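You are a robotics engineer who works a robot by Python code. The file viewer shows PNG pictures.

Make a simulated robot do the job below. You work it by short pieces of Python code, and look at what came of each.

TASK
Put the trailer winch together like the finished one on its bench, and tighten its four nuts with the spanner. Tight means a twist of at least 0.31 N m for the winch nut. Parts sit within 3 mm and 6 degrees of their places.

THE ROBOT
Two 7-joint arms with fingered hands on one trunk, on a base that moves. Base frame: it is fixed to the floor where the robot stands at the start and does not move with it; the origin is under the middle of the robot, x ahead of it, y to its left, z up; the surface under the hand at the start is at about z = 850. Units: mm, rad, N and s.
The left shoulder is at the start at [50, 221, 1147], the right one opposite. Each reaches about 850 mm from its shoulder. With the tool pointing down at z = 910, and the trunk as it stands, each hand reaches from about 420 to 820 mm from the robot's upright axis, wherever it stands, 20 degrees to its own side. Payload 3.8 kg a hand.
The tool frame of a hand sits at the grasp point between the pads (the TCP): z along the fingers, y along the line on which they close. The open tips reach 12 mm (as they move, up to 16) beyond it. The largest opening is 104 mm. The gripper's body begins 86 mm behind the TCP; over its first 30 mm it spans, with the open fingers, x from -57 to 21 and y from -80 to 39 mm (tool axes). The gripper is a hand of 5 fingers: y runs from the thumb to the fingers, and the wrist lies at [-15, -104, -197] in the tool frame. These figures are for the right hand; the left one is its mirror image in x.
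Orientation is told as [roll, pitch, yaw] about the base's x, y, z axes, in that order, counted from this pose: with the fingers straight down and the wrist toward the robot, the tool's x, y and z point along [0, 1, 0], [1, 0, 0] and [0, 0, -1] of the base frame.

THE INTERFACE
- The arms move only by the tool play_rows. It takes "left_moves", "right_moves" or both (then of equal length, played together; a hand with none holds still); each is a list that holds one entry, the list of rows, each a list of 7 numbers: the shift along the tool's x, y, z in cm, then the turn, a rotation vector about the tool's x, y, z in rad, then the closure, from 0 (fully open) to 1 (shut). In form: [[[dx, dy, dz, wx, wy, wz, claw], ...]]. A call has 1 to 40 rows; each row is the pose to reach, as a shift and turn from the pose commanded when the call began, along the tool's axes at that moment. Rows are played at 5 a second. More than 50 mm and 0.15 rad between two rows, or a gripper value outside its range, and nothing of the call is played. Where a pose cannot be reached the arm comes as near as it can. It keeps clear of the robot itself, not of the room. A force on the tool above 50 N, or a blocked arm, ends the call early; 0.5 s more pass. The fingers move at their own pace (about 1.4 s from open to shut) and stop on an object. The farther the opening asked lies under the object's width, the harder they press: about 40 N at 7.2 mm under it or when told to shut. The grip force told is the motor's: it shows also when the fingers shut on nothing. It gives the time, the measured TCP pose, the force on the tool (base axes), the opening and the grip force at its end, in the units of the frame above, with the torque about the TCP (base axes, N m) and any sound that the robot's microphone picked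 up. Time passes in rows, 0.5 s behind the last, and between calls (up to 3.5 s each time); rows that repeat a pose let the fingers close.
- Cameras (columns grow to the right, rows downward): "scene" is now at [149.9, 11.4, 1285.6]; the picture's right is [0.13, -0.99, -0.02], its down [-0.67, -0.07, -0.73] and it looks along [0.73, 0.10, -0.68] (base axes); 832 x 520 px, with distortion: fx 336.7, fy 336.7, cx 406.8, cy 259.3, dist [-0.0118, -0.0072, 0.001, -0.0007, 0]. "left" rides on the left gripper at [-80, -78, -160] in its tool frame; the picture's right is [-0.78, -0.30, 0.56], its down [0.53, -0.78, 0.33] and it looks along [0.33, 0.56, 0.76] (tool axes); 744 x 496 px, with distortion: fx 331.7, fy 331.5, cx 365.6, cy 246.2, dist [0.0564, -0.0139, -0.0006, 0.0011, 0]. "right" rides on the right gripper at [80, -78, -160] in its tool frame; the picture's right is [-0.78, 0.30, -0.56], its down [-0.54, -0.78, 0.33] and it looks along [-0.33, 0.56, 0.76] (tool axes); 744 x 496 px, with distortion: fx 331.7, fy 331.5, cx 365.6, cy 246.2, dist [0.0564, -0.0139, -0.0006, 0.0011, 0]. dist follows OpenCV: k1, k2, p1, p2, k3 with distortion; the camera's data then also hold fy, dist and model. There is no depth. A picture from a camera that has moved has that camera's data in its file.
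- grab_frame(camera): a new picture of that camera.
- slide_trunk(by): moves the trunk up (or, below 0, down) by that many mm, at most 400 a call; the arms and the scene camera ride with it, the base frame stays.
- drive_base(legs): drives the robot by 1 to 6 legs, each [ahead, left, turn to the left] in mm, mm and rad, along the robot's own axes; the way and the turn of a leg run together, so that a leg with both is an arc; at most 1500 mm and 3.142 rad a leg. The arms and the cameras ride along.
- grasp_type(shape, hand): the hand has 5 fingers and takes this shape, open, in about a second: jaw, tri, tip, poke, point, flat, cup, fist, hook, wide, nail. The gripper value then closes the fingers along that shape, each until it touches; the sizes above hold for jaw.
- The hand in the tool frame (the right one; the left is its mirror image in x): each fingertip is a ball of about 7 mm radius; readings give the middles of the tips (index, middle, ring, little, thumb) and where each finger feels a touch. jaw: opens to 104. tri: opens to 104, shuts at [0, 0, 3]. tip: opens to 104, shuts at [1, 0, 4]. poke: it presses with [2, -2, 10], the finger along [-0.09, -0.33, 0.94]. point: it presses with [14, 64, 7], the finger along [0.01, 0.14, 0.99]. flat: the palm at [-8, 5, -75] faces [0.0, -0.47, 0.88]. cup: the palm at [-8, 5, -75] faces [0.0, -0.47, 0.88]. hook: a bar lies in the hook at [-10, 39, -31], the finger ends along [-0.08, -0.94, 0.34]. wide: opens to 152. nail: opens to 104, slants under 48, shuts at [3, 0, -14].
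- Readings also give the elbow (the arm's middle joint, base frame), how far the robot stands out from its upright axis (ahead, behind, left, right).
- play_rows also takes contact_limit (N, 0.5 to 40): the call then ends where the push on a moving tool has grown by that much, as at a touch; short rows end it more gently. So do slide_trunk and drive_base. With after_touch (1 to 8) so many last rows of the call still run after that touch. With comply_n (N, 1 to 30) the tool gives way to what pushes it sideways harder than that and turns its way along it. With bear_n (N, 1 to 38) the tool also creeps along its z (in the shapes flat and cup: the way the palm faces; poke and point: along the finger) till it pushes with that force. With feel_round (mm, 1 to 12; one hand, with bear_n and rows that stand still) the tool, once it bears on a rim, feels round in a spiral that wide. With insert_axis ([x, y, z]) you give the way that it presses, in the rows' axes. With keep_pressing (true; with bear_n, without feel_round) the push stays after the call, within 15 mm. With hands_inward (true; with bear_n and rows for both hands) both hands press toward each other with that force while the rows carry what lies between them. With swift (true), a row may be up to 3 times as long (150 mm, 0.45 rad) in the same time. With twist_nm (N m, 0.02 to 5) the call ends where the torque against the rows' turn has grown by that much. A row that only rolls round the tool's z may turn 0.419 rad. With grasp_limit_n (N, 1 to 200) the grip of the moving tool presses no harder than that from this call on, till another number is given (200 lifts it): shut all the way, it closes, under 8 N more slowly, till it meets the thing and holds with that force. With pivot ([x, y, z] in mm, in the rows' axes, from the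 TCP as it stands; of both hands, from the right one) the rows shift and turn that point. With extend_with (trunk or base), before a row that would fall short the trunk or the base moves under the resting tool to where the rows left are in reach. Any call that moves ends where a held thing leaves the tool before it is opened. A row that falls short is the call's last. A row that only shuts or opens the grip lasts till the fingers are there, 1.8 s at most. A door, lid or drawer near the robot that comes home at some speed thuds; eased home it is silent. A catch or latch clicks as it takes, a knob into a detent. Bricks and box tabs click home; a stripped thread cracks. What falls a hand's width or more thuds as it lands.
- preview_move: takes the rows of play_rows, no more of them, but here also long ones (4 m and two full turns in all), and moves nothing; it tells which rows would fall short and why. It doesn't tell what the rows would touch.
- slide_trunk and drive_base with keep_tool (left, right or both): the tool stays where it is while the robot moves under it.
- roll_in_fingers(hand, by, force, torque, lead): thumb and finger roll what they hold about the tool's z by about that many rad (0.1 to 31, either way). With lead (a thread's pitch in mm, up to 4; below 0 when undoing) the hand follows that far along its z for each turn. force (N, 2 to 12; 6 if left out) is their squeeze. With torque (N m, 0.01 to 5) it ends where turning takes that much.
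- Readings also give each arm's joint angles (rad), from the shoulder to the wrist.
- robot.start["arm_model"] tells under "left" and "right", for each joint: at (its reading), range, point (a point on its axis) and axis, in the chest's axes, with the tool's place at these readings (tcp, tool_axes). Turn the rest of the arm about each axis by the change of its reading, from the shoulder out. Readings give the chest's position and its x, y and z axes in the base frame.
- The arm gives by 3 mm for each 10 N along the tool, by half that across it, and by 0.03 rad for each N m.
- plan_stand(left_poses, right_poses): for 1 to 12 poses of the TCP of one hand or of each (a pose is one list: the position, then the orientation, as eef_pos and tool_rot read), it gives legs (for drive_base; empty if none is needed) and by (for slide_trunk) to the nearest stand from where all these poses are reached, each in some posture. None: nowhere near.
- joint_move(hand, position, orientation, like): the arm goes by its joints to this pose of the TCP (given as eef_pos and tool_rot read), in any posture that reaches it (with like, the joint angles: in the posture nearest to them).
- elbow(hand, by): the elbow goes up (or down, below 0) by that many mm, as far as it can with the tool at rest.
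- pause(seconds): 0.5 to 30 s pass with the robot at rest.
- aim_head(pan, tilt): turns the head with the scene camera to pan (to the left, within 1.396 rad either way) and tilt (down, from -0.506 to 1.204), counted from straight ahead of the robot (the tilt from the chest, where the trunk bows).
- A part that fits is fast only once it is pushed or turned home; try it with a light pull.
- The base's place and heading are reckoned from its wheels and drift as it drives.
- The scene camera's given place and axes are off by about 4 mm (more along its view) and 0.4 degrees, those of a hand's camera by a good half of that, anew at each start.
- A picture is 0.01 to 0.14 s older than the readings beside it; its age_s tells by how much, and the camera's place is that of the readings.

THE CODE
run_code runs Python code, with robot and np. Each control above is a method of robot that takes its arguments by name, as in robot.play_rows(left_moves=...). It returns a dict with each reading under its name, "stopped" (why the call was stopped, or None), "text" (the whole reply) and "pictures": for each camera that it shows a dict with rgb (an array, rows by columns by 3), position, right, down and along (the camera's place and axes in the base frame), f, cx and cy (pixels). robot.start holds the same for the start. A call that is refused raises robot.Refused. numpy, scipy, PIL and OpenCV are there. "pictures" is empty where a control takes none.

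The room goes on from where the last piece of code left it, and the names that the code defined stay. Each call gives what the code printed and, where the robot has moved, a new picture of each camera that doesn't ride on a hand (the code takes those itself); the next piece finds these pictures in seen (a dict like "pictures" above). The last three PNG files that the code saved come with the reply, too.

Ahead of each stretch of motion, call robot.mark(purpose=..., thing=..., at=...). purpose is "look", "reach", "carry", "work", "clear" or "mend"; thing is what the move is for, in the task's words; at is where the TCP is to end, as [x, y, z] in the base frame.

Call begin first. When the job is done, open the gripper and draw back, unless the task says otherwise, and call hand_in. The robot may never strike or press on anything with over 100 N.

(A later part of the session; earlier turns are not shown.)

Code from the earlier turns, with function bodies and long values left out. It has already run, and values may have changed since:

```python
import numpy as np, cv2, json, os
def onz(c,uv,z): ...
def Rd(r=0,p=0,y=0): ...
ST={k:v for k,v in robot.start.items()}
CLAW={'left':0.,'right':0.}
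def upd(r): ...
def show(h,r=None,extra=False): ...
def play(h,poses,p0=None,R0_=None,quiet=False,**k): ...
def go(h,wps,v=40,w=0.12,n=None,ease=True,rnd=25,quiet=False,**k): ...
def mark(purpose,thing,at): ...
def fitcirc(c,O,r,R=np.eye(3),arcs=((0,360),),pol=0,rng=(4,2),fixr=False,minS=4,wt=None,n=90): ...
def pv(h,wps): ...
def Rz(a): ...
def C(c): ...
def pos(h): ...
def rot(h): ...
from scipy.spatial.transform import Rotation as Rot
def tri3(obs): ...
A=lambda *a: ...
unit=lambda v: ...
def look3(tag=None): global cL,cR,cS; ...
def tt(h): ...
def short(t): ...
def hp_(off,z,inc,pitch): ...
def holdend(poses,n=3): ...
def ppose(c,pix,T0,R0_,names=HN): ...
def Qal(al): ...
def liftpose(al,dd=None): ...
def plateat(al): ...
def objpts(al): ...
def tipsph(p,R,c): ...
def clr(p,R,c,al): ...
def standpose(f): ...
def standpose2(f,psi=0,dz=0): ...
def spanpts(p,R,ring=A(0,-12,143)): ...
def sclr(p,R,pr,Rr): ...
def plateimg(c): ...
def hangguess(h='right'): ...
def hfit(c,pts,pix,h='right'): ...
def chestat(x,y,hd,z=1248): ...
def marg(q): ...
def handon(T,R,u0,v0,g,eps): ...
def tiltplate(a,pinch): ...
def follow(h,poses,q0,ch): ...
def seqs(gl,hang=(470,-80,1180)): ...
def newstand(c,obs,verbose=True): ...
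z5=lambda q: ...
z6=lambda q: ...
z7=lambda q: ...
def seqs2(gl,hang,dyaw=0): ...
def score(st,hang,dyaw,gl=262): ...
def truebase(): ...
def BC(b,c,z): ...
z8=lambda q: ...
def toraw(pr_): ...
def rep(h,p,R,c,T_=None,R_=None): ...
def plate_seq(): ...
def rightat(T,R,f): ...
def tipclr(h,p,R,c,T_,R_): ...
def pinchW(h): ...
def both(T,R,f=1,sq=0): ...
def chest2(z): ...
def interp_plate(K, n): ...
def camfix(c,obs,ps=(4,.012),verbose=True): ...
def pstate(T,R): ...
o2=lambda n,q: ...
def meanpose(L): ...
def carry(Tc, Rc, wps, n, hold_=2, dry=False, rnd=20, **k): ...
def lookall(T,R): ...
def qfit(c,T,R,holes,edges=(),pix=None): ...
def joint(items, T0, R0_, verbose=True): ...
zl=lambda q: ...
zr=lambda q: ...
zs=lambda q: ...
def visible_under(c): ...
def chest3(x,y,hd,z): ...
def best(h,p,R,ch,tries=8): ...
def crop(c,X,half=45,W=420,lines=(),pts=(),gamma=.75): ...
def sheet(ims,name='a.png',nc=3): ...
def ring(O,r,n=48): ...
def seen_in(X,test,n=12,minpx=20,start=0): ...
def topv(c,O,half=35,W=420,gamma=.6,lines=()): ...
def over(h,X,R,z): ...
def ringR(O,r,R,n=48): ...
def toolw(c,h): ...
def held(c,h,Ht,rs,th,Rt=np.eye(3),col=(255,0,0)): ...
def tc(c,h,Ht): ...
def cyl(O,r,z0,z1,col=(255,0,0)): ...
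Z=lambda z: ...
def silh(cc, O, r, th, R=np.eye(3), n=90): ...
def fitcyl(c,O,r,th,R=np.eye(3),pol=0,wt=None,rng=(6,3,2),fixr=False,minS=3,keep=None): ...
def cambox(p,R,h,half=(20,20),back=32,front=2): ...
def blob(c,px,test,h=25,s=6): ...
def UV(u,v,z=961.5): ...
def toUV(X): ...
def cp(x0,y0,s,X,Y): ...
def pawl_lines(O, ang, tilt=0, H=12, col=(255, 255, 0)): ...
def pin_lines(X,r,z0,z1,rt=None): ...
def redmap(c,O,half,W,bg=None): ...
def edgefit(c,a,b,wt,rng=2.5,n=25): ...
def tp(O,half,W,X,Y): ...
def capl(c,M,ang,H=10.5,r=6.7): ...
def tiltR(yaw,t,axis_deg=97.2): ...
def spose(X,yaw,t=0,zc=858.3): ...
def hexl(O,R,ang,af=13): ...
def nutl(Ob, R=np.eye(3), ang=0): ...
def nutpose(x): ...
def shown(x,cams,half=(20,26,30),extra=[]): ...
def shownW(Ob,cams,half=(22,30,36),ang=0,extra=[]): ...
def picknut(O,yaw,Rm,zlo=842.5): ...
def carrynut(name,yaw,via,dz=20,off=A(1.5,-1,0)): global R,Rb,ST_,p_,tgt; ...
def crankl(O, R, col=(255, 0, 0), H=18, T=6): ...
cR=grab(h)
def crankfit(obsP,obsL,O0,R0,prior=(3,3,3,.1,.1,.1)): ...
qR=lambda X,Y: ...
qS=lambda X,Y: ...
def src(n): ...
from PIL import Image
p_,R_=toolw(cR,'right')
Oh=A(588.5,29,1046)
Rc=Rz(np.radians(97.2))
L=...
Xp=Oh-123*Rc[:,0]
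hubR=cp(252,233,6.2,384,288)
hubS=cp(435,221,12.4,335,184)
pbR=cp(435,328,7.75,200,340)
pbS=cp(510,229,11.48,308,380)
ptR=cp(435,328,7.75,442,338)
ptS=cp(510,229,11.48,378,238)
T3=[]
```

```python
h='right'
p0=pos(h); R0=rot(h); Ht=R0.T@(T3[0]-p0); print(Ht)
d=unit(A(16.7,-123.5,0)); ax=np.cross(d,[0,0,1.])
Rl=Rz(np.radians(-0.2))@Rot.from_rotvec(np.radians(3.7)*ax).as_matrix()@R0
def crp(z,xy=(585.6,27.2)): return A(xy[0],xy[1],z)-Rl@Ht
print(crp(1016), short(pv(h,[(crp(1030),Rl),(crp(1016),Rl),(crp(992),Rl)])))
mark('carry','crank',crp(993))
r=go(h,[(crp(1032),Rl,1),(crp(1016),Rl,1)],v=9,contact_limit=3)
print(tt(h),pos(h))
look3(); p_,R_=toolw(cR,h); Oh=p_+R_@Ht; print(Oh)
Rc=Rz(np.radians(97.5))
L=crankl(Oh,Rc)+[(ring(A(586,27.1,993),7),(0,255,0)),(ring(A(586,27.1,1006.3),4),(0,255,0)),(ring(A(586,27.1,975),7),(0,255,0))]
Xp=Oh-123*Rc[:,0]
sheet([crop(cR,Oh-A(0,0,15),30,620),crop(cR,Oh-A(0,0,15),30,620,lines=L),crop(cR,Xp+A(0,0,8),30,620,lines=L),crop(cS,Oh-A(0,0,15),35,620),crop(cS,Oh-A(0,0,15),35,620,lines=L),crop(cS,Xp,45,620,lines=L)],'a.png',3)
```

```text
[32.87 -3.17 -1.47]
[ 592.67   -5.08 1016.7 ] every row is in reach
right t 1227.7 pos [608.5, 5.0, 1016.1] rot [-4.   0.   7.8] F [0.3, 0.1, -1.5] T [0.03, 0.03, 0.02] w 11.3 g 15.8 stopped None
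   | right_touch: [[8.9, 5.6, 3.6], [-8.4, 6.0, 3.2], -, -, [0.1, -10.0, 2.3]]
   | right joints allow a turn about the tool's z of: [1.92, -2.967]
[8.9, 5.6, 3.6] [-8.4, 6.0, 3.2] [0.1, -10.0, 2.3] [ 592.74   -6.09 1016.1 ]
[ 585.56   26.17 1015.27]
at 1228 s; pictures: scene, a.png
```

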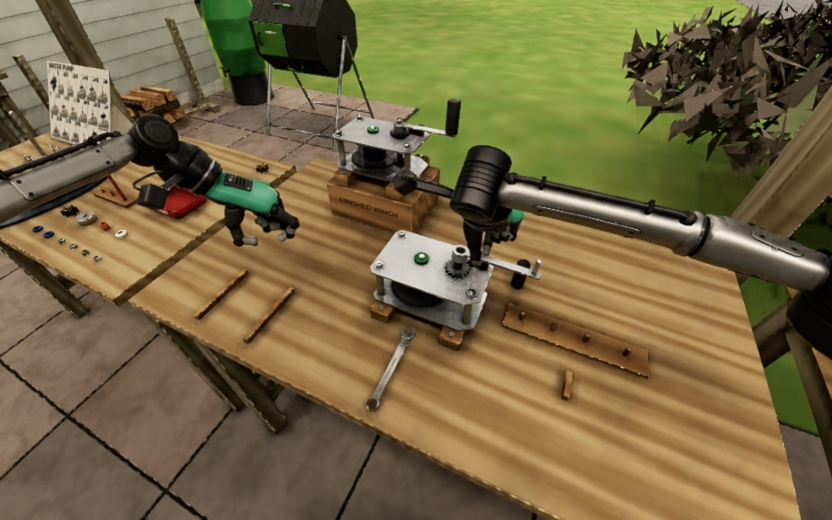

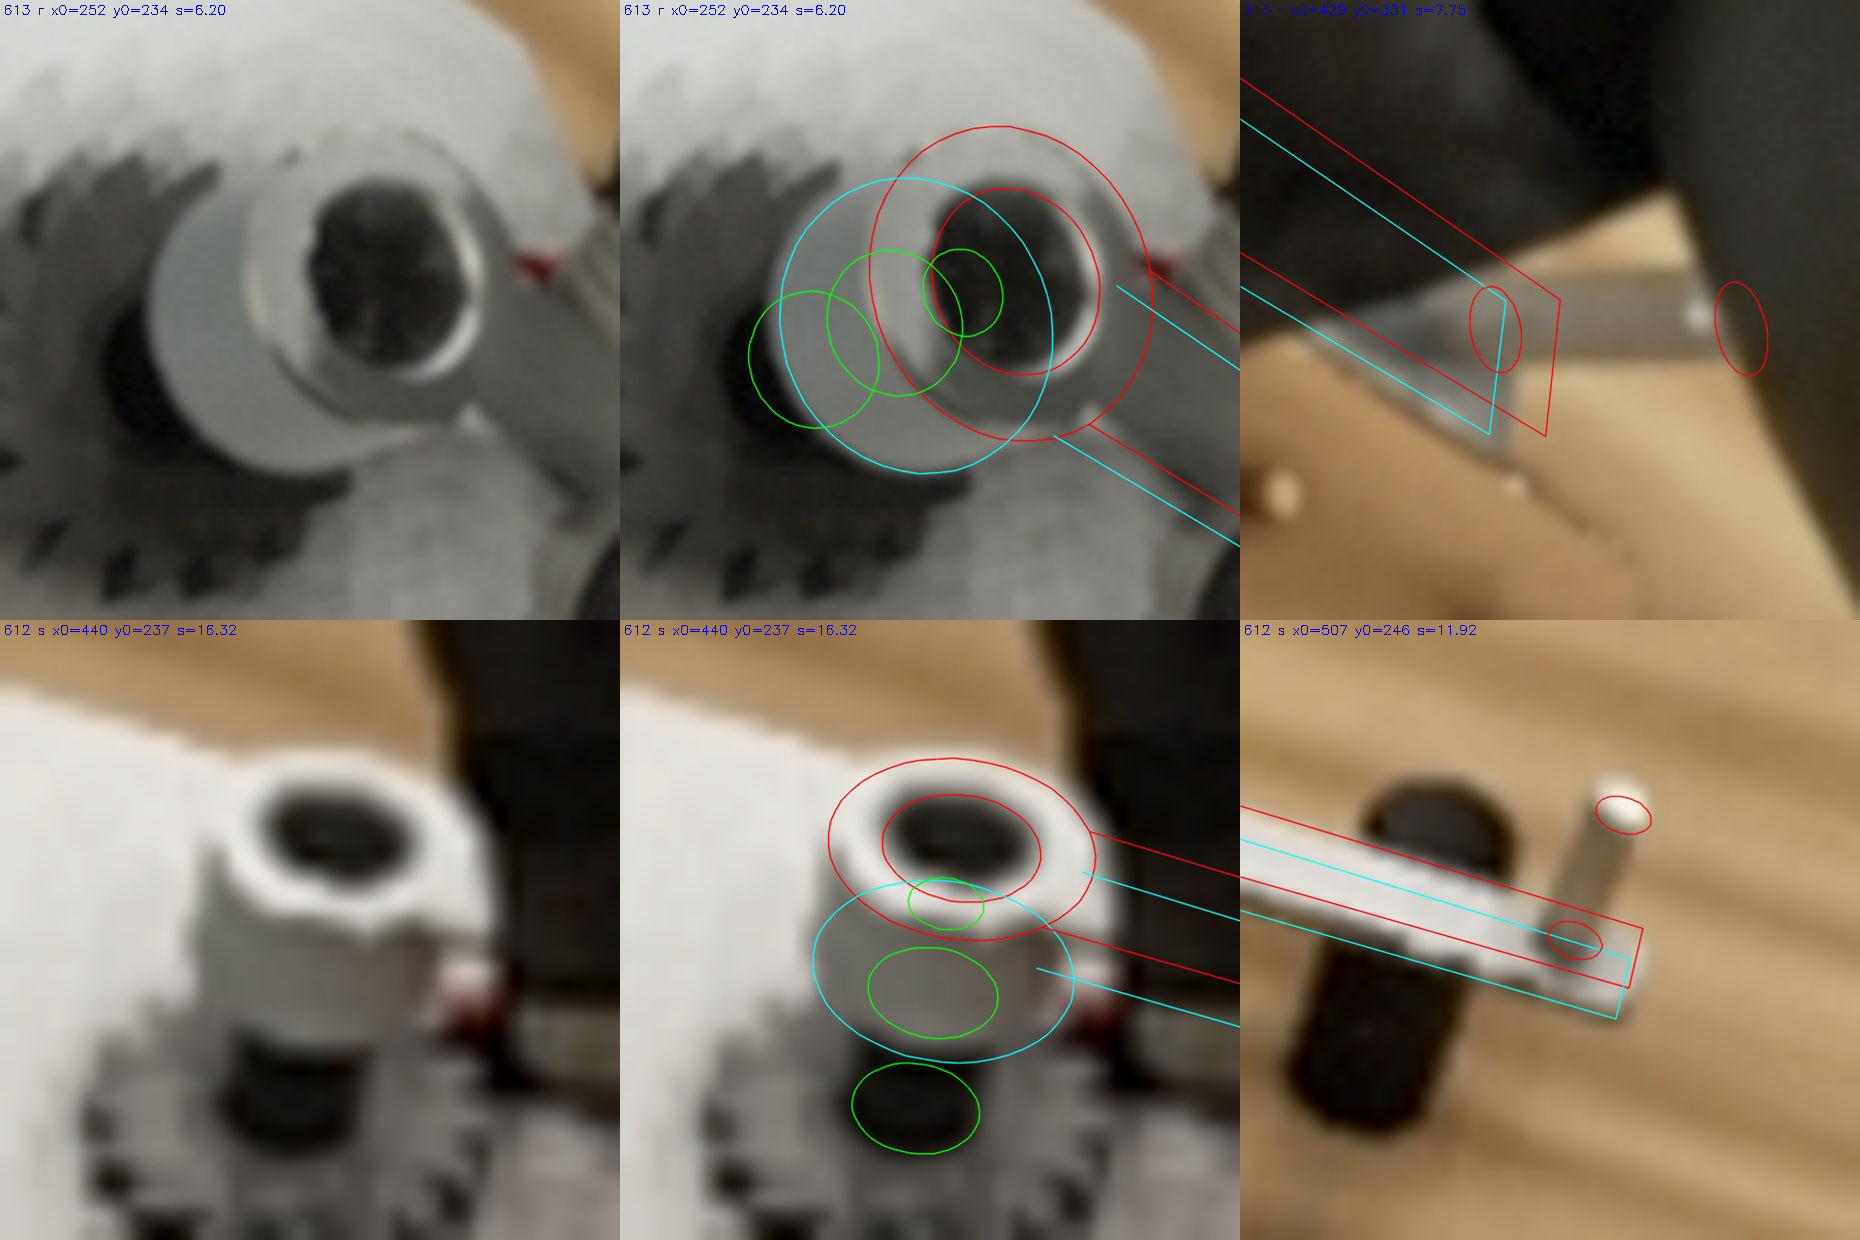

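```python
p0=pos(h)
tg=crp(991,(585.3,27.3)); print(tg-p0)
r=go(h,[(p0+A(-.3,.8,-3),Rl,1),(tg,Rl,1)],v=4,ease=False,contact_limit=3.5)
print(tt(h),pos(h))
def crlook():
    global p_,R_,Oh
    look3(); p_,R_=toolw(cR,h); Oh=A(586,27.1,(p_+R_@Ht)[2]); print(p_+R_@Ht)
    Rc=Rz(np.radians(97.5))
    L=crankl(Oh,Rc)+[(ring(A(586,27.1,993),7),(0,255,0)),(ring(A(586,27.1,1006.3),4),(0,255,0)),(ring(A(586,27.1,975),7),(0,255,0))]
    Xp=Oh-123*Rc[:,0]
    sheet([crop(cR,Oh-A(0,0,10),30,620),crop(cR,Oh-A(0,0,10),30,620,lines=L),crop(cR,Xp+A(0,0,8),30,620,lines=L),crop(cS,Oh-A(0,0,5),35,620),crop(cS,Oh-A(0,0,5),35,620,lines=L),crop(cS,Xp,45,620,lines=L)],'a.png',3)
crlook()
```

```text
[ -0.37   1.11 -24.4 ]
right t 1229.5 pos [608.3, 6.1, 992.2] rot [-3.6 -0.6  7.8] F [-1.0, 0.2, 0.3] T [0.03, -0.01, 0.02] w 12.1 g 15.9 stopped None
   | right_touch: [[8.9, 6.9, 3.7], [-9.2, 6.1, 3.1], -, -, [0.0, -10.5, 1.8]]
   | right joints allow a turn about the tool's z of: [1.92, -2.967]
[8.9, 6.9, 3.7] [-9.2, 6.1, 3.1] [0.0, -10.5, 1.8] [592.56  -4.99 992.2 ]
[585.42  27.28 991.6 ]
at 1230 s; pictures: scene, a.png
```

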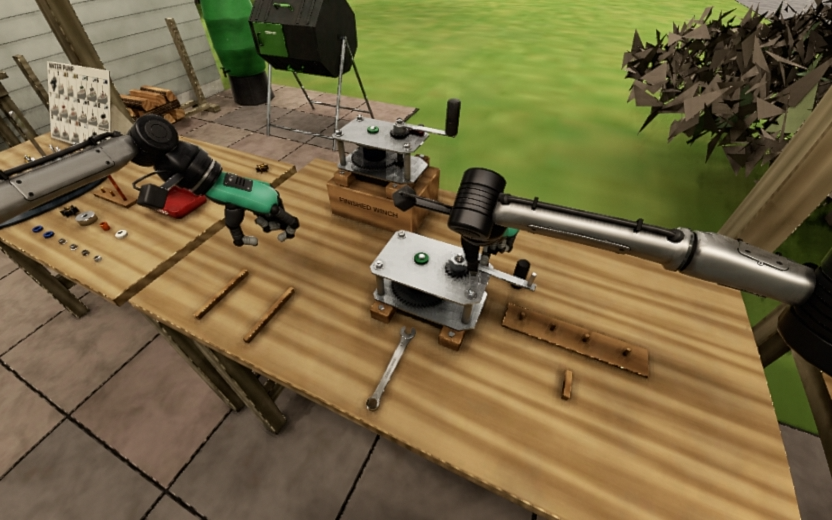

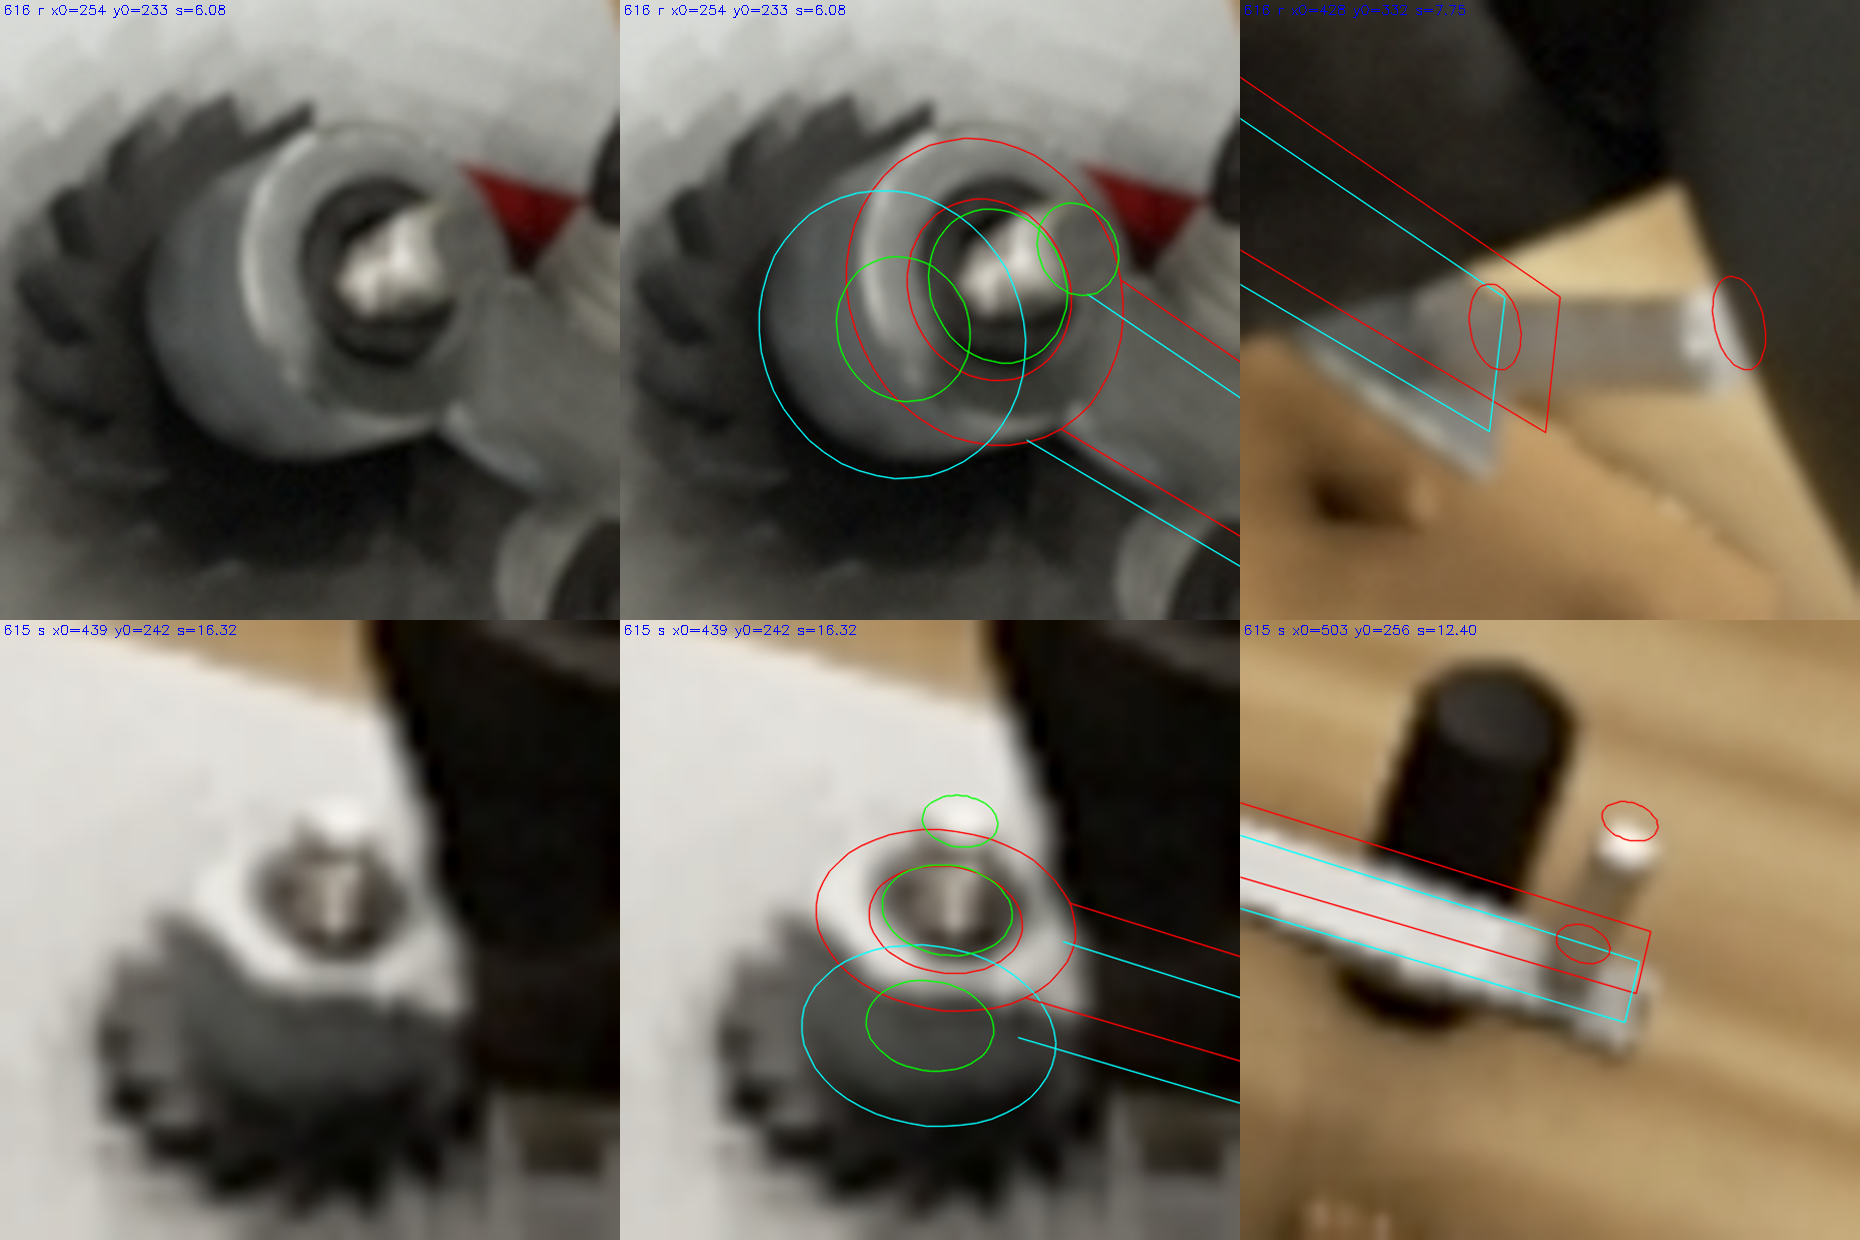

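```python
p0=pos(h); R0=rot(h)
mark('clear','crank',p0+A(0,0,50))
r=play(h,[(p0+A(0,0,1.2),R0,.86),(p0+A(0,0,1.4),R0,.79),(p0+A(0,0,3),R0,.78),(p0+A(0,0,10),R0,.78),(p0+A(0,0,24),R0,.78),(p0+A(0,0,42),R0,.78),(p0+A(0,0,52),R0,.78)])
look3(); Oh=A(586,27.1,993.3)
Rc=Rz(np.radians(97.4))
L=crankl(Oh,Rc)+[(ring(A(586,27.1,993),7),(0,255,0)),(ring(A(586,27.1,1006.3),4),(0,255,0))]
Xp=Oh-123*Rc[:,0]
sheet([crop(cR,Oh-A(0,0,10),30,620),crop(cR,Oh-A(0,0,10),30,620,lines=L),crop(cR,Xp+A(0,0,8),40,620,lines=L),crop(cS,Oh-A(0,0,5),35,620),crop(cS,Oh-A(0,0,5),35,620,lines=L),crop(cS,Xp,45,620,lines=L)],'a.png',3)
```

```text
right t 1231.9 pos [607.5, 4.9, 1043.8] rot [-3.6 -0.5  7.8] F [0.0, -0.5, 0.8] T [-0.01, 0.04, -0.03] w 24.1 g 0.1 stopped None
   | right joints allow a turn about the tool's z of: [1.92, -2.967]
at 1232 s; pictures: scene, a.png
```

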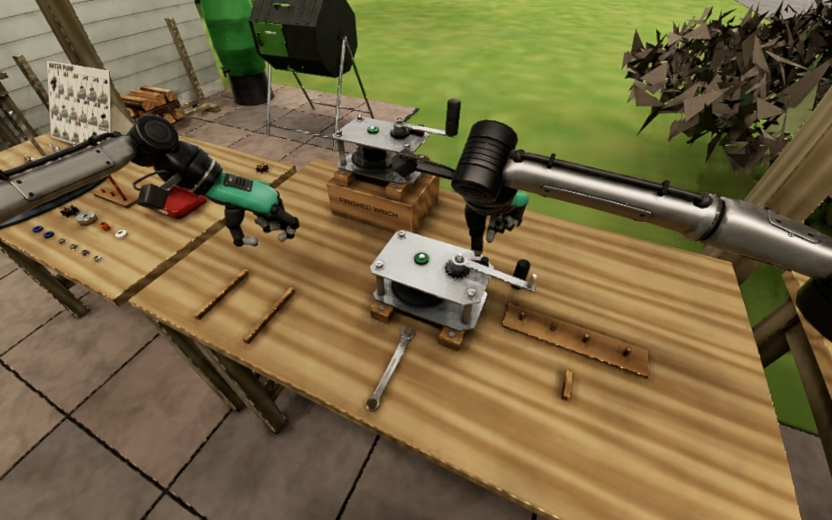

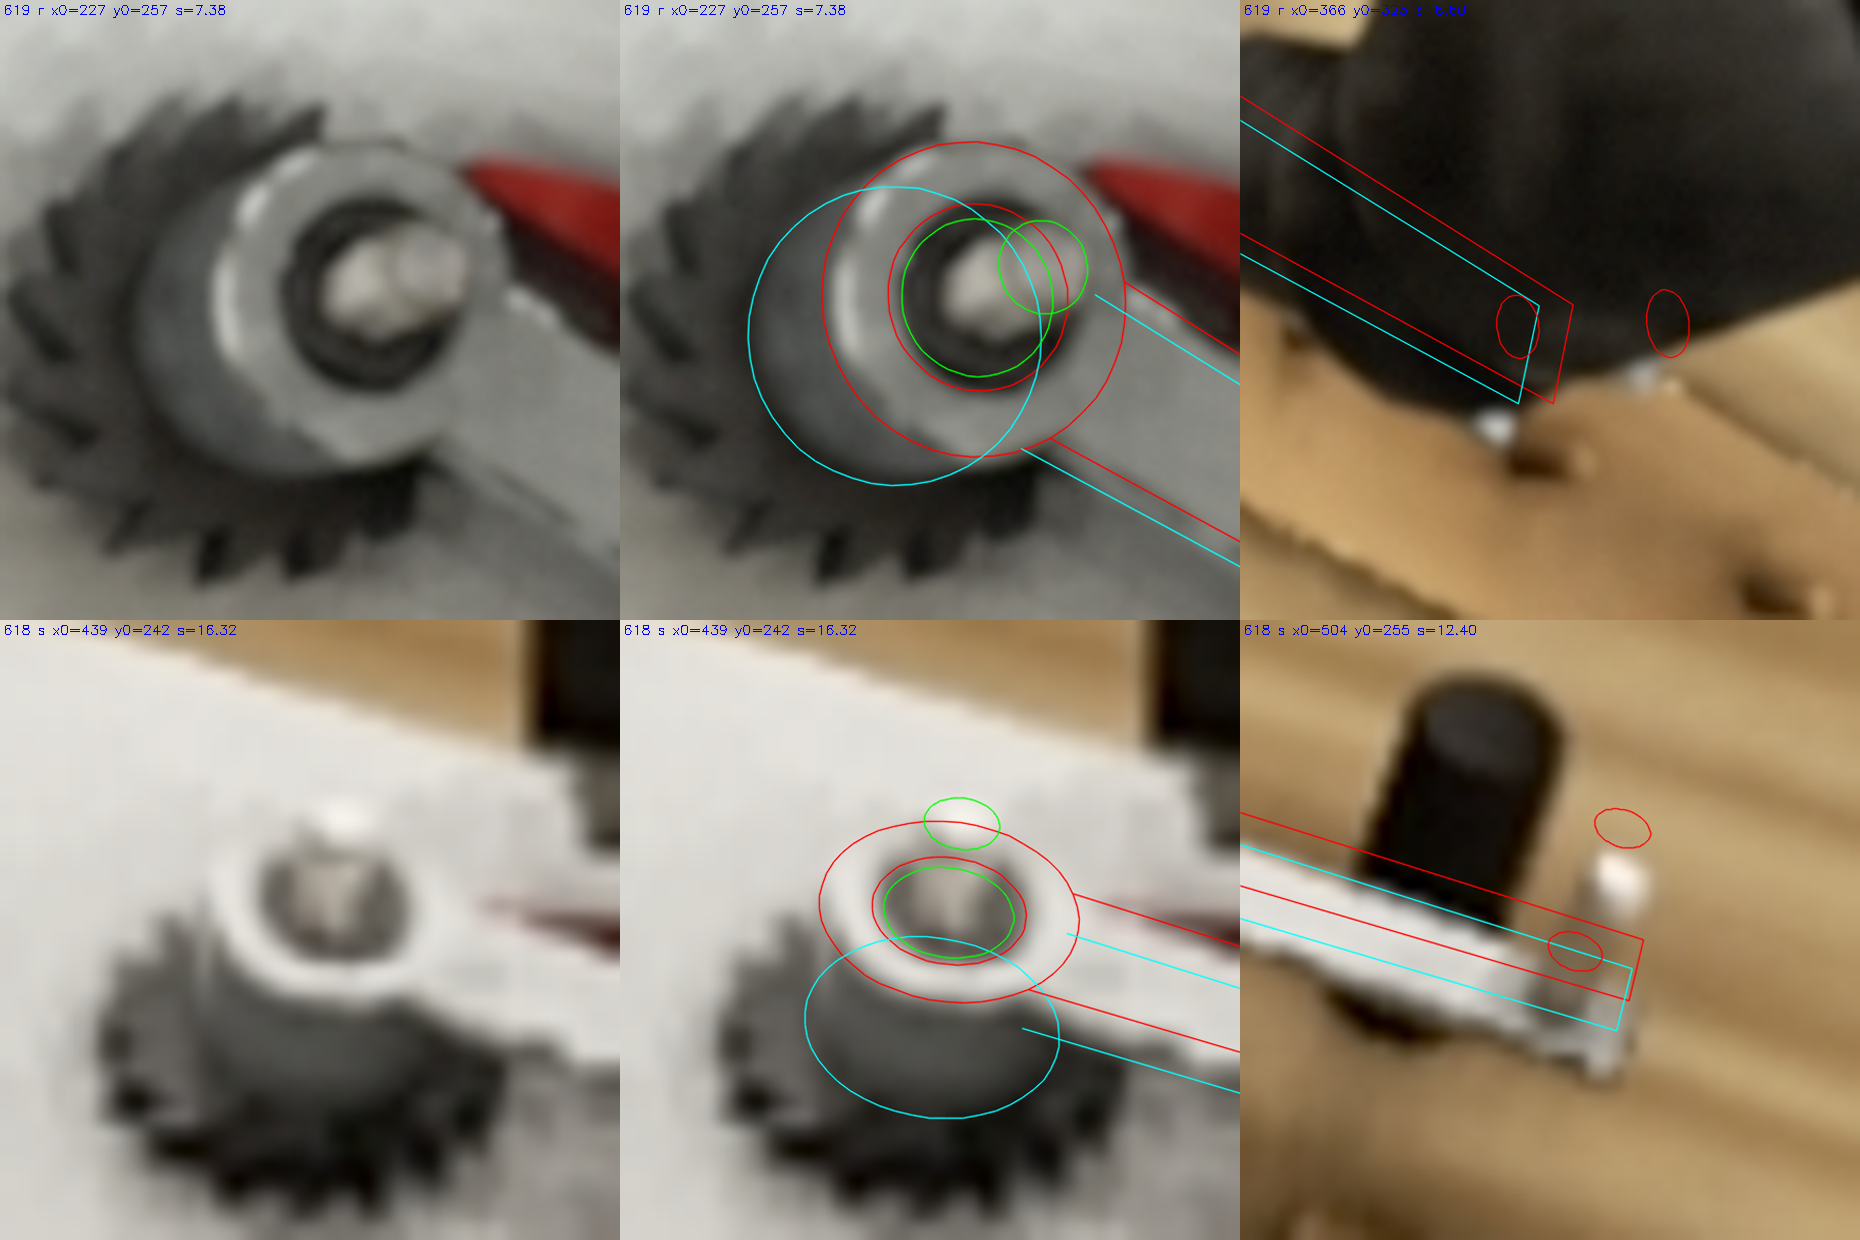

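```python
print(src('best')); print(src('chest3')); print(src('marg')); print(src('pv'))
N4=UV(99,-8,850); print(N4, ST['chest'] if 'chest' in ST else [k for k in ST.keys()])
for z in (1271,1230,1200,1180,1150):
    for yaw in (60,70,80,90,97):
        out=[]
        for t in (0,10,15,20):
            R=tiltR(yaw,t); 
            try:
                b=best('right',A(N4[0],N4[1],845),R,chest3(89,-164,25.65,z))
                out.append(b[0] if b is not None else None)
            except Exception as e: out.append(str(e))
        print(z,yaw,out)
```

```text
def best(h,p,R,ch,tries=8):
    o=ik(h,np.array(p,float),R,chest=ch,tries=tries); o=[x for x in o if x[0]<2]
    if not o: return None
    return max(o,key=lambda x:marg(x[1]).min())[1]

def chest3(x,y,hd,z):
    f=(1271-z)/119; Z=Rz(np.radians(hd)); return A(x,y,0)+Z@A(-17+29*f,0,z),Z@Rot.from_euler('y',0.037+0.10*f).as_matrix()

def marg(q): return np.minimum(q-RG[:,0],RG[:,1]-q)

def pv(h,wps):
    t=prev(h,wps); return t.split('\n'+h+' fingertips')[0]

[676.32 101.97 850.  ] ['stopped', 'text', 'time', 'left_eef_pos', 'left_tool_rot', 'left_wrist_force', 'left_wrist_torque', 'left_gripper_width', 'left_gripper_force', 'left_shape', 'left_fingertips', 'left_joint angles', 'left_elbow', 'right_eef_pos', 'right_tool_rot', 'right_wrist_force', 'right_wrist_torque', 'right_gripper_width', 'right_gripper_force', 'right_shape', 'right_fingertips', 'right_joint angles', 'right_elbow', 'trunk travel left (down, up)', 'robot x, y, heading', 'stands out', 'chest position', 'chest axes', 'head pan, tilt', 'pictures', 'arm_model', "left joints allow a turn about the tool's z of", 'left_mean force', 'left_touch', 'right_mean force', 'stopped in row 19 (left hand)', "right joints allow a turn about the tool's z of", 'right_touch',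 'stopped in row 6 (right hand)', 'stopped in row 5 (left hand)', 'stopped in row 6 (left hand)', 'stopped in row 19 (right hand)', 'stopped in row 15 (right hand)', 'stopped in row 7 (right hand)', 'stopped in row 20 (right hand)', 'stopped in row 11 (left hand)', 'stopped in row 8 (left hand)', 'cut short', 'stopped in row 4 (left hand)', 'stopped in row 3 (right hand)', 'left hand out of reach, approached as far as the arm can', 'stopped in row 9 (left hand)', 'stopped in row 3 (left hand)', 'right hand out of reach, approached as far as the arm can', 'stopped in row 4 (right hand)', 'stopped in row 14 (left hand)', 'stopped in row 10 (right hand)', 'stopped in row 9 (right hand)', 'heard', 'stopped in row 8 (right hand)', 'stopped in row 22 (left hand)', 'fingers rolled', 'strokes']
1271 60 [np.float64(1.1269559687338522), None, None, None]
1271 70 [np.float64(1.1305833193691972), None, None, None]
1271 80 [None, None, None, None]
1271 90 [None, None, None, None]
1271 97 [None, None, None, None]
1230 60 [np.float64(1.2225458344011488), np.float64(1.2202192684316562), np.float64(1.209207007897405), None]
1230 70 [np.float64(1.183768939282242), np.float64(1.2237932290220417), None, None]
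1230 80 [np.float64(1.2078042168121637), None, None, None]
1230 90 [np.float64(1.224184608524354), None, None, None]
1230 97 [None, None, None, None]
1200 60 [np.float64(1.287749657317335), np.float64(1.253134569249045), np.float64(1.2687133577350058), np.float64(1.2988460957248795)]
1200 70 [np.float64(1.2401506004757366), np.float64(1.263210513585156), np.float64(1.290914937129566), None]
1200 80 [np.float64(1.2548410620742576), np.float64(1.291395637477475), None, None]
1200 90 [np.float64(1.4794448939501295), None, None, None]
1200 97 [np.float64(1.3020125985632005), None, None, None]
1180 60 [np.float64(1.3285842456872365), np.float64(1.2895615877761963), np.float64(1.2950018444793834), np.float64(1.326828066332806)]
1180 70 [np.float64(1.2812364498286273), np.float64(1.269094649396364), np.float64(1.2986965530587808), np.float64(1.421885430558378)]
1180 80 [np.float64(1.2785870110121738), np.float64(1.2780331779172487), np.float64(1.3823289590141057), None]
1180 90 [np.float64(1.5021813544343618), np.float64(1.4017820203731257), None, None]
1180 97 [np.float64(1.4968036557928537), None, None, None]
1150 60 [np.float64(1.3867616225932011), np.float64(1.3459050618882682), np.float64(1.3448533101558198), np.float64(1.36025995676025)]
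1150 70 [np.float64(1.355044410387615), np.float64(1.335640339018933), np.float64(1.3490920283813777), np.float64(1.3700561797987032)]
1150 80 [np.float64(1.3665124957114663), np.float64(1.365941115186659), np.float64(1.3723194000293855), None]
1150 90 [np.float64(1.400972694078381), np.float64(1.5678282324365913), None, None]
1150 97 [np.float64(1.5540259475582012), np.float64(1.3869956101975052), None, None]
at 1232 s; pictures: none, as the robot has not moved
```

```python
Rn=tiltR(72,15)
hov=A(N4[0],N4[1],845)-Rn[:,2]*60+A(0,0,135); print(hov)
t=short(pv(h,[(A(640,50,1060),Rd(0,0,40)),(hov,Rn)])); print(t)
if 'every row' in t:
    mark('reach','nut',A(N4[0],N4[1],845))
    upd(robot.grasp_type(shape='nail',hand=h)); CLAW[h]=0
    r=go(h,[(A(645,50,1058),tiltR(40,7),.5),(hov,Rn,.8)],v=30,w=.13)
    r=upd(robot.slide_trunk(by=-90)); show(h,r); print(ST['chest position'],pos(h),pos('left'))
    look3()
    Image.fromarray(cR['rgb']).resize((1488,992),Image.LANCZOS).save('b.png')
    sheet([crop(cR,N4,30,620),topv(cR,A(N4[0],N4[1],859),25,620)],'a.png',2)
```

```text
[ 691.73  103.92 1037.96]
right : row 2 (row 2: the arm is stretched; short by 9.0 mm and 0.07 rad; the last pose is in reach with the trunk moved by -100.0 mm)
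at 1232 s; pictures: scene
```

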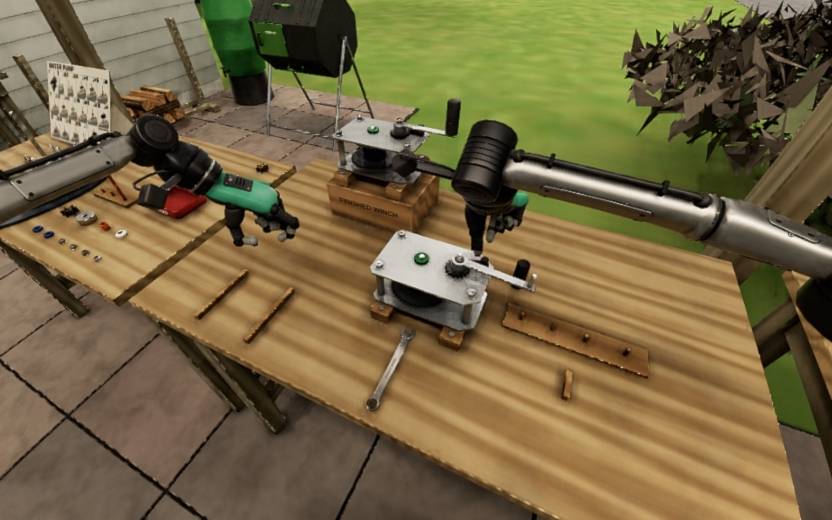

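```python
hov=A(694,104,1045); Rv=tiltR(68,3)
t=short(pv(h,[(A(645,50,1055),Rd(0,0,40)),(hov,Rv)])); print(t)
if 'every row' in t:
    mark('reach','nut',A(N4[0],N4[1],845))
    upd(robot.grasp_type(shape='nail',hand=h)); CLAW[h]=0
    r=go(h,[(A(645,50,1055),tiltR(38,1),.5),(hov,Rv,.8)],v=30,w=.13)
    r=upd(robot.slide_trunk(by=-95)); show(h,r); print(ST['chest position'],pos(h),pos('left'))
    look3()
    Image.fromarray(cR['rgb']).resize((1488,992),Image.LANCZOS).save('b.png')
    sheet([crop(cR,N4,30,620),topv(cR,A(N4[0],N4[1],859),25,620)],'a.png',2)
```

```text
every row is in reach
right t 1235.5 pos [709.0, 118.2, 1045.1] rot [ 2.9  1.8 68.8] F [0.9, -0.4, -0.2] T [-0.04, -0.02, 0.04] w 26.7 g 0.1 stopped None
   | right joints allow a turn about the tool's z of: [1.396, -0.175]
right t 1237.3 pos [708.7, 117.2, 952.7] rot [ 3.   1.5 68.6] F [-0.5, 0.2, -1.0] T [0.02, 0.01, -0.01] w 20.9 g 0.1 stopped None
[108.0, -162.8, 1182.4] [694.53 104.67 952.7 ] [426.38 320.31 917.7 ]
at 1237 s; pictures: scene, b.png, a.png
```

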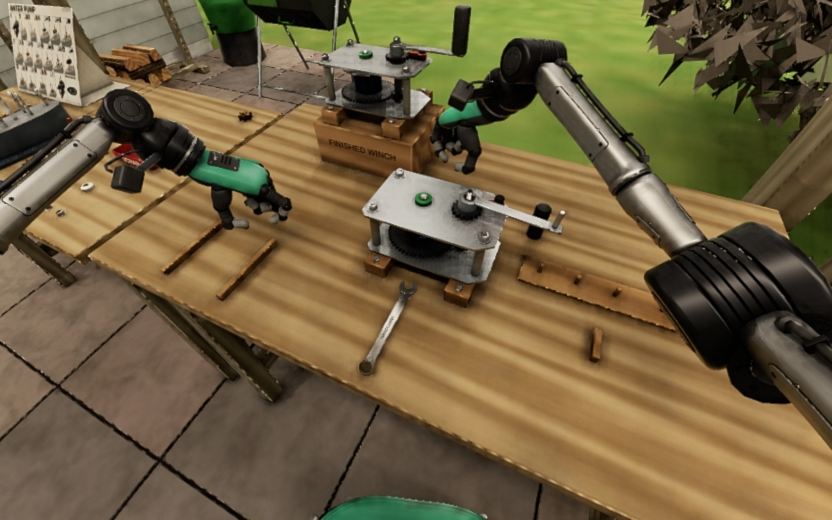

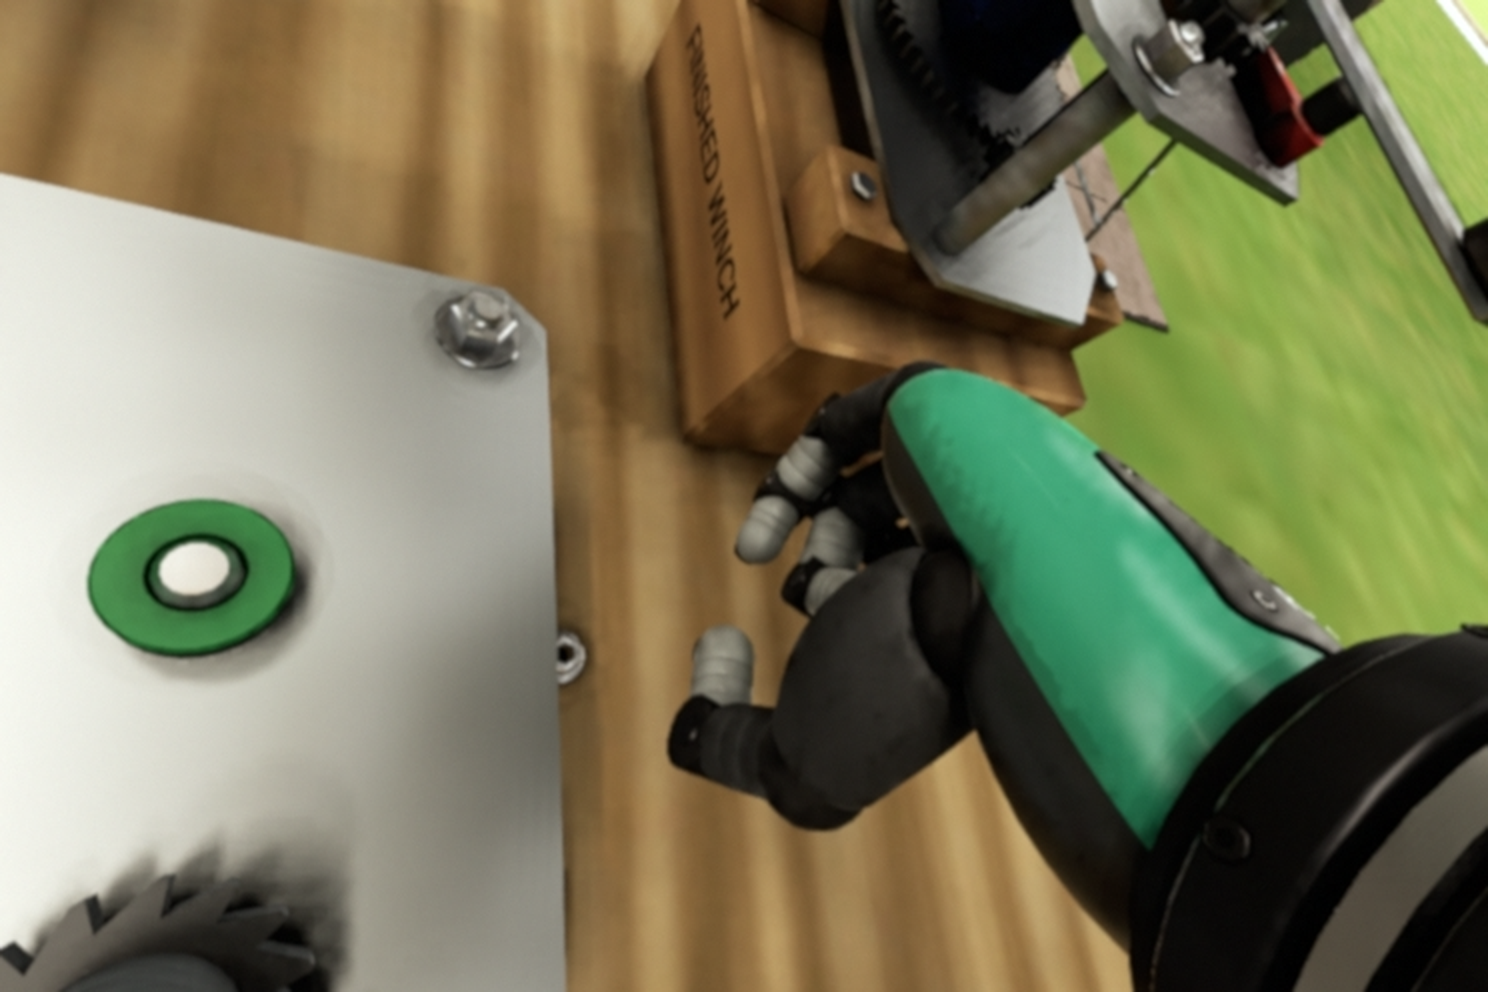

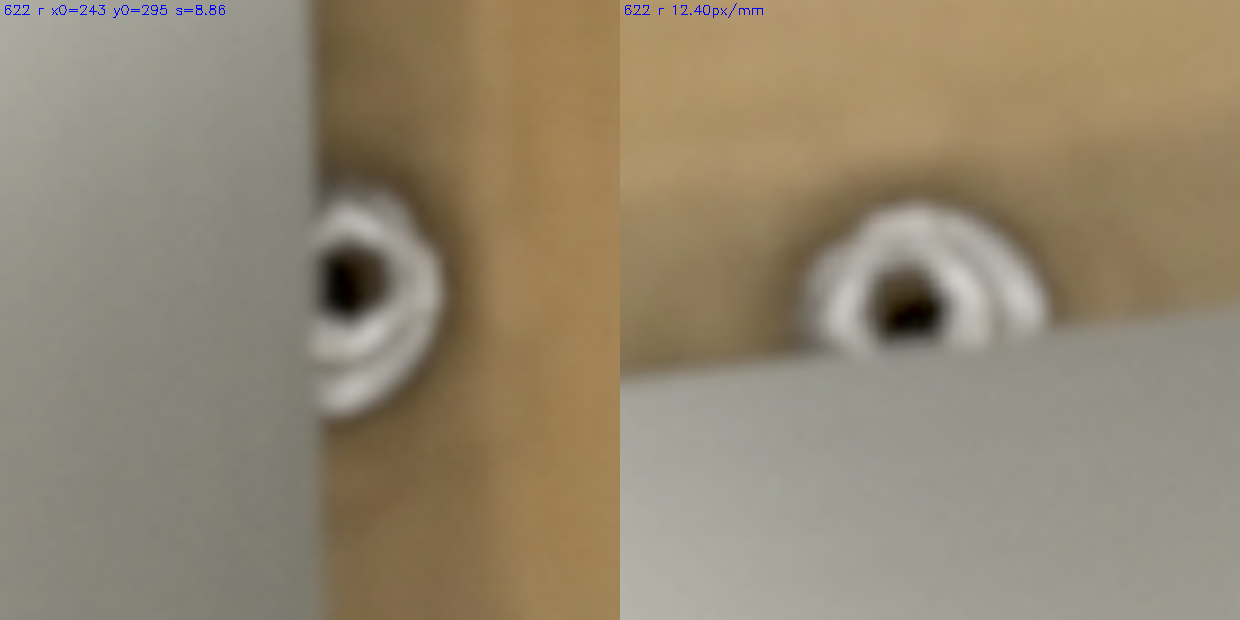

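```python
N4=A(676.5,104,850)
Rn=tiltR(70,15)
tgt=A(N4[0],N4[1],845); hov=tgt-Rn[:,2]*42+A(3,0,0)
t=short(pv(h,[(hov,Rn),(tgt,Rn)])); print(t,hov,toUV(hov+Rn@A(80,-78,-160)),hov+Rn@A(80,-78,-160))
if 'every row' in t:
    r=go(h,[(hov,Rn,.8)],v=16,w=.08,contact_limit=4)
    look3()
    Image.fromarray(cR['rgb']).resize((1488,992),Image.LANCZOS).save('b.png')
    O,rr,q=fitcirc(cR,A(N4[0],N4[1],859),3.6,pol=1); print(O,rr,q)
    sheet([crop(cR,N4,30,620),topv(cR,O,20,620),crop(cS,A(600,60,1010),110,620)],'a.png',3)
```

```text
every row is in reach [690.28 105.36 885.57] [  51.52  -39.19 1067.76] [ 633.13   65.07 1067.76]
right t 1240.5 pos [706.3, 117.1, 883.1] rot [13.3  7.1 71.5] F [0.8, 0.1, -0.3] T [-0.02, -0.03, -0.02] w 20.9 g 0.0 stopped None
   | right joints allow a turn about the tool's z of: [1.222, 0.0]
[675.78 102.55 859.  ] 3.682631322629336 (90, 82, 0.21)
at 1241 s; pictures: scene, b.png, a.png
```

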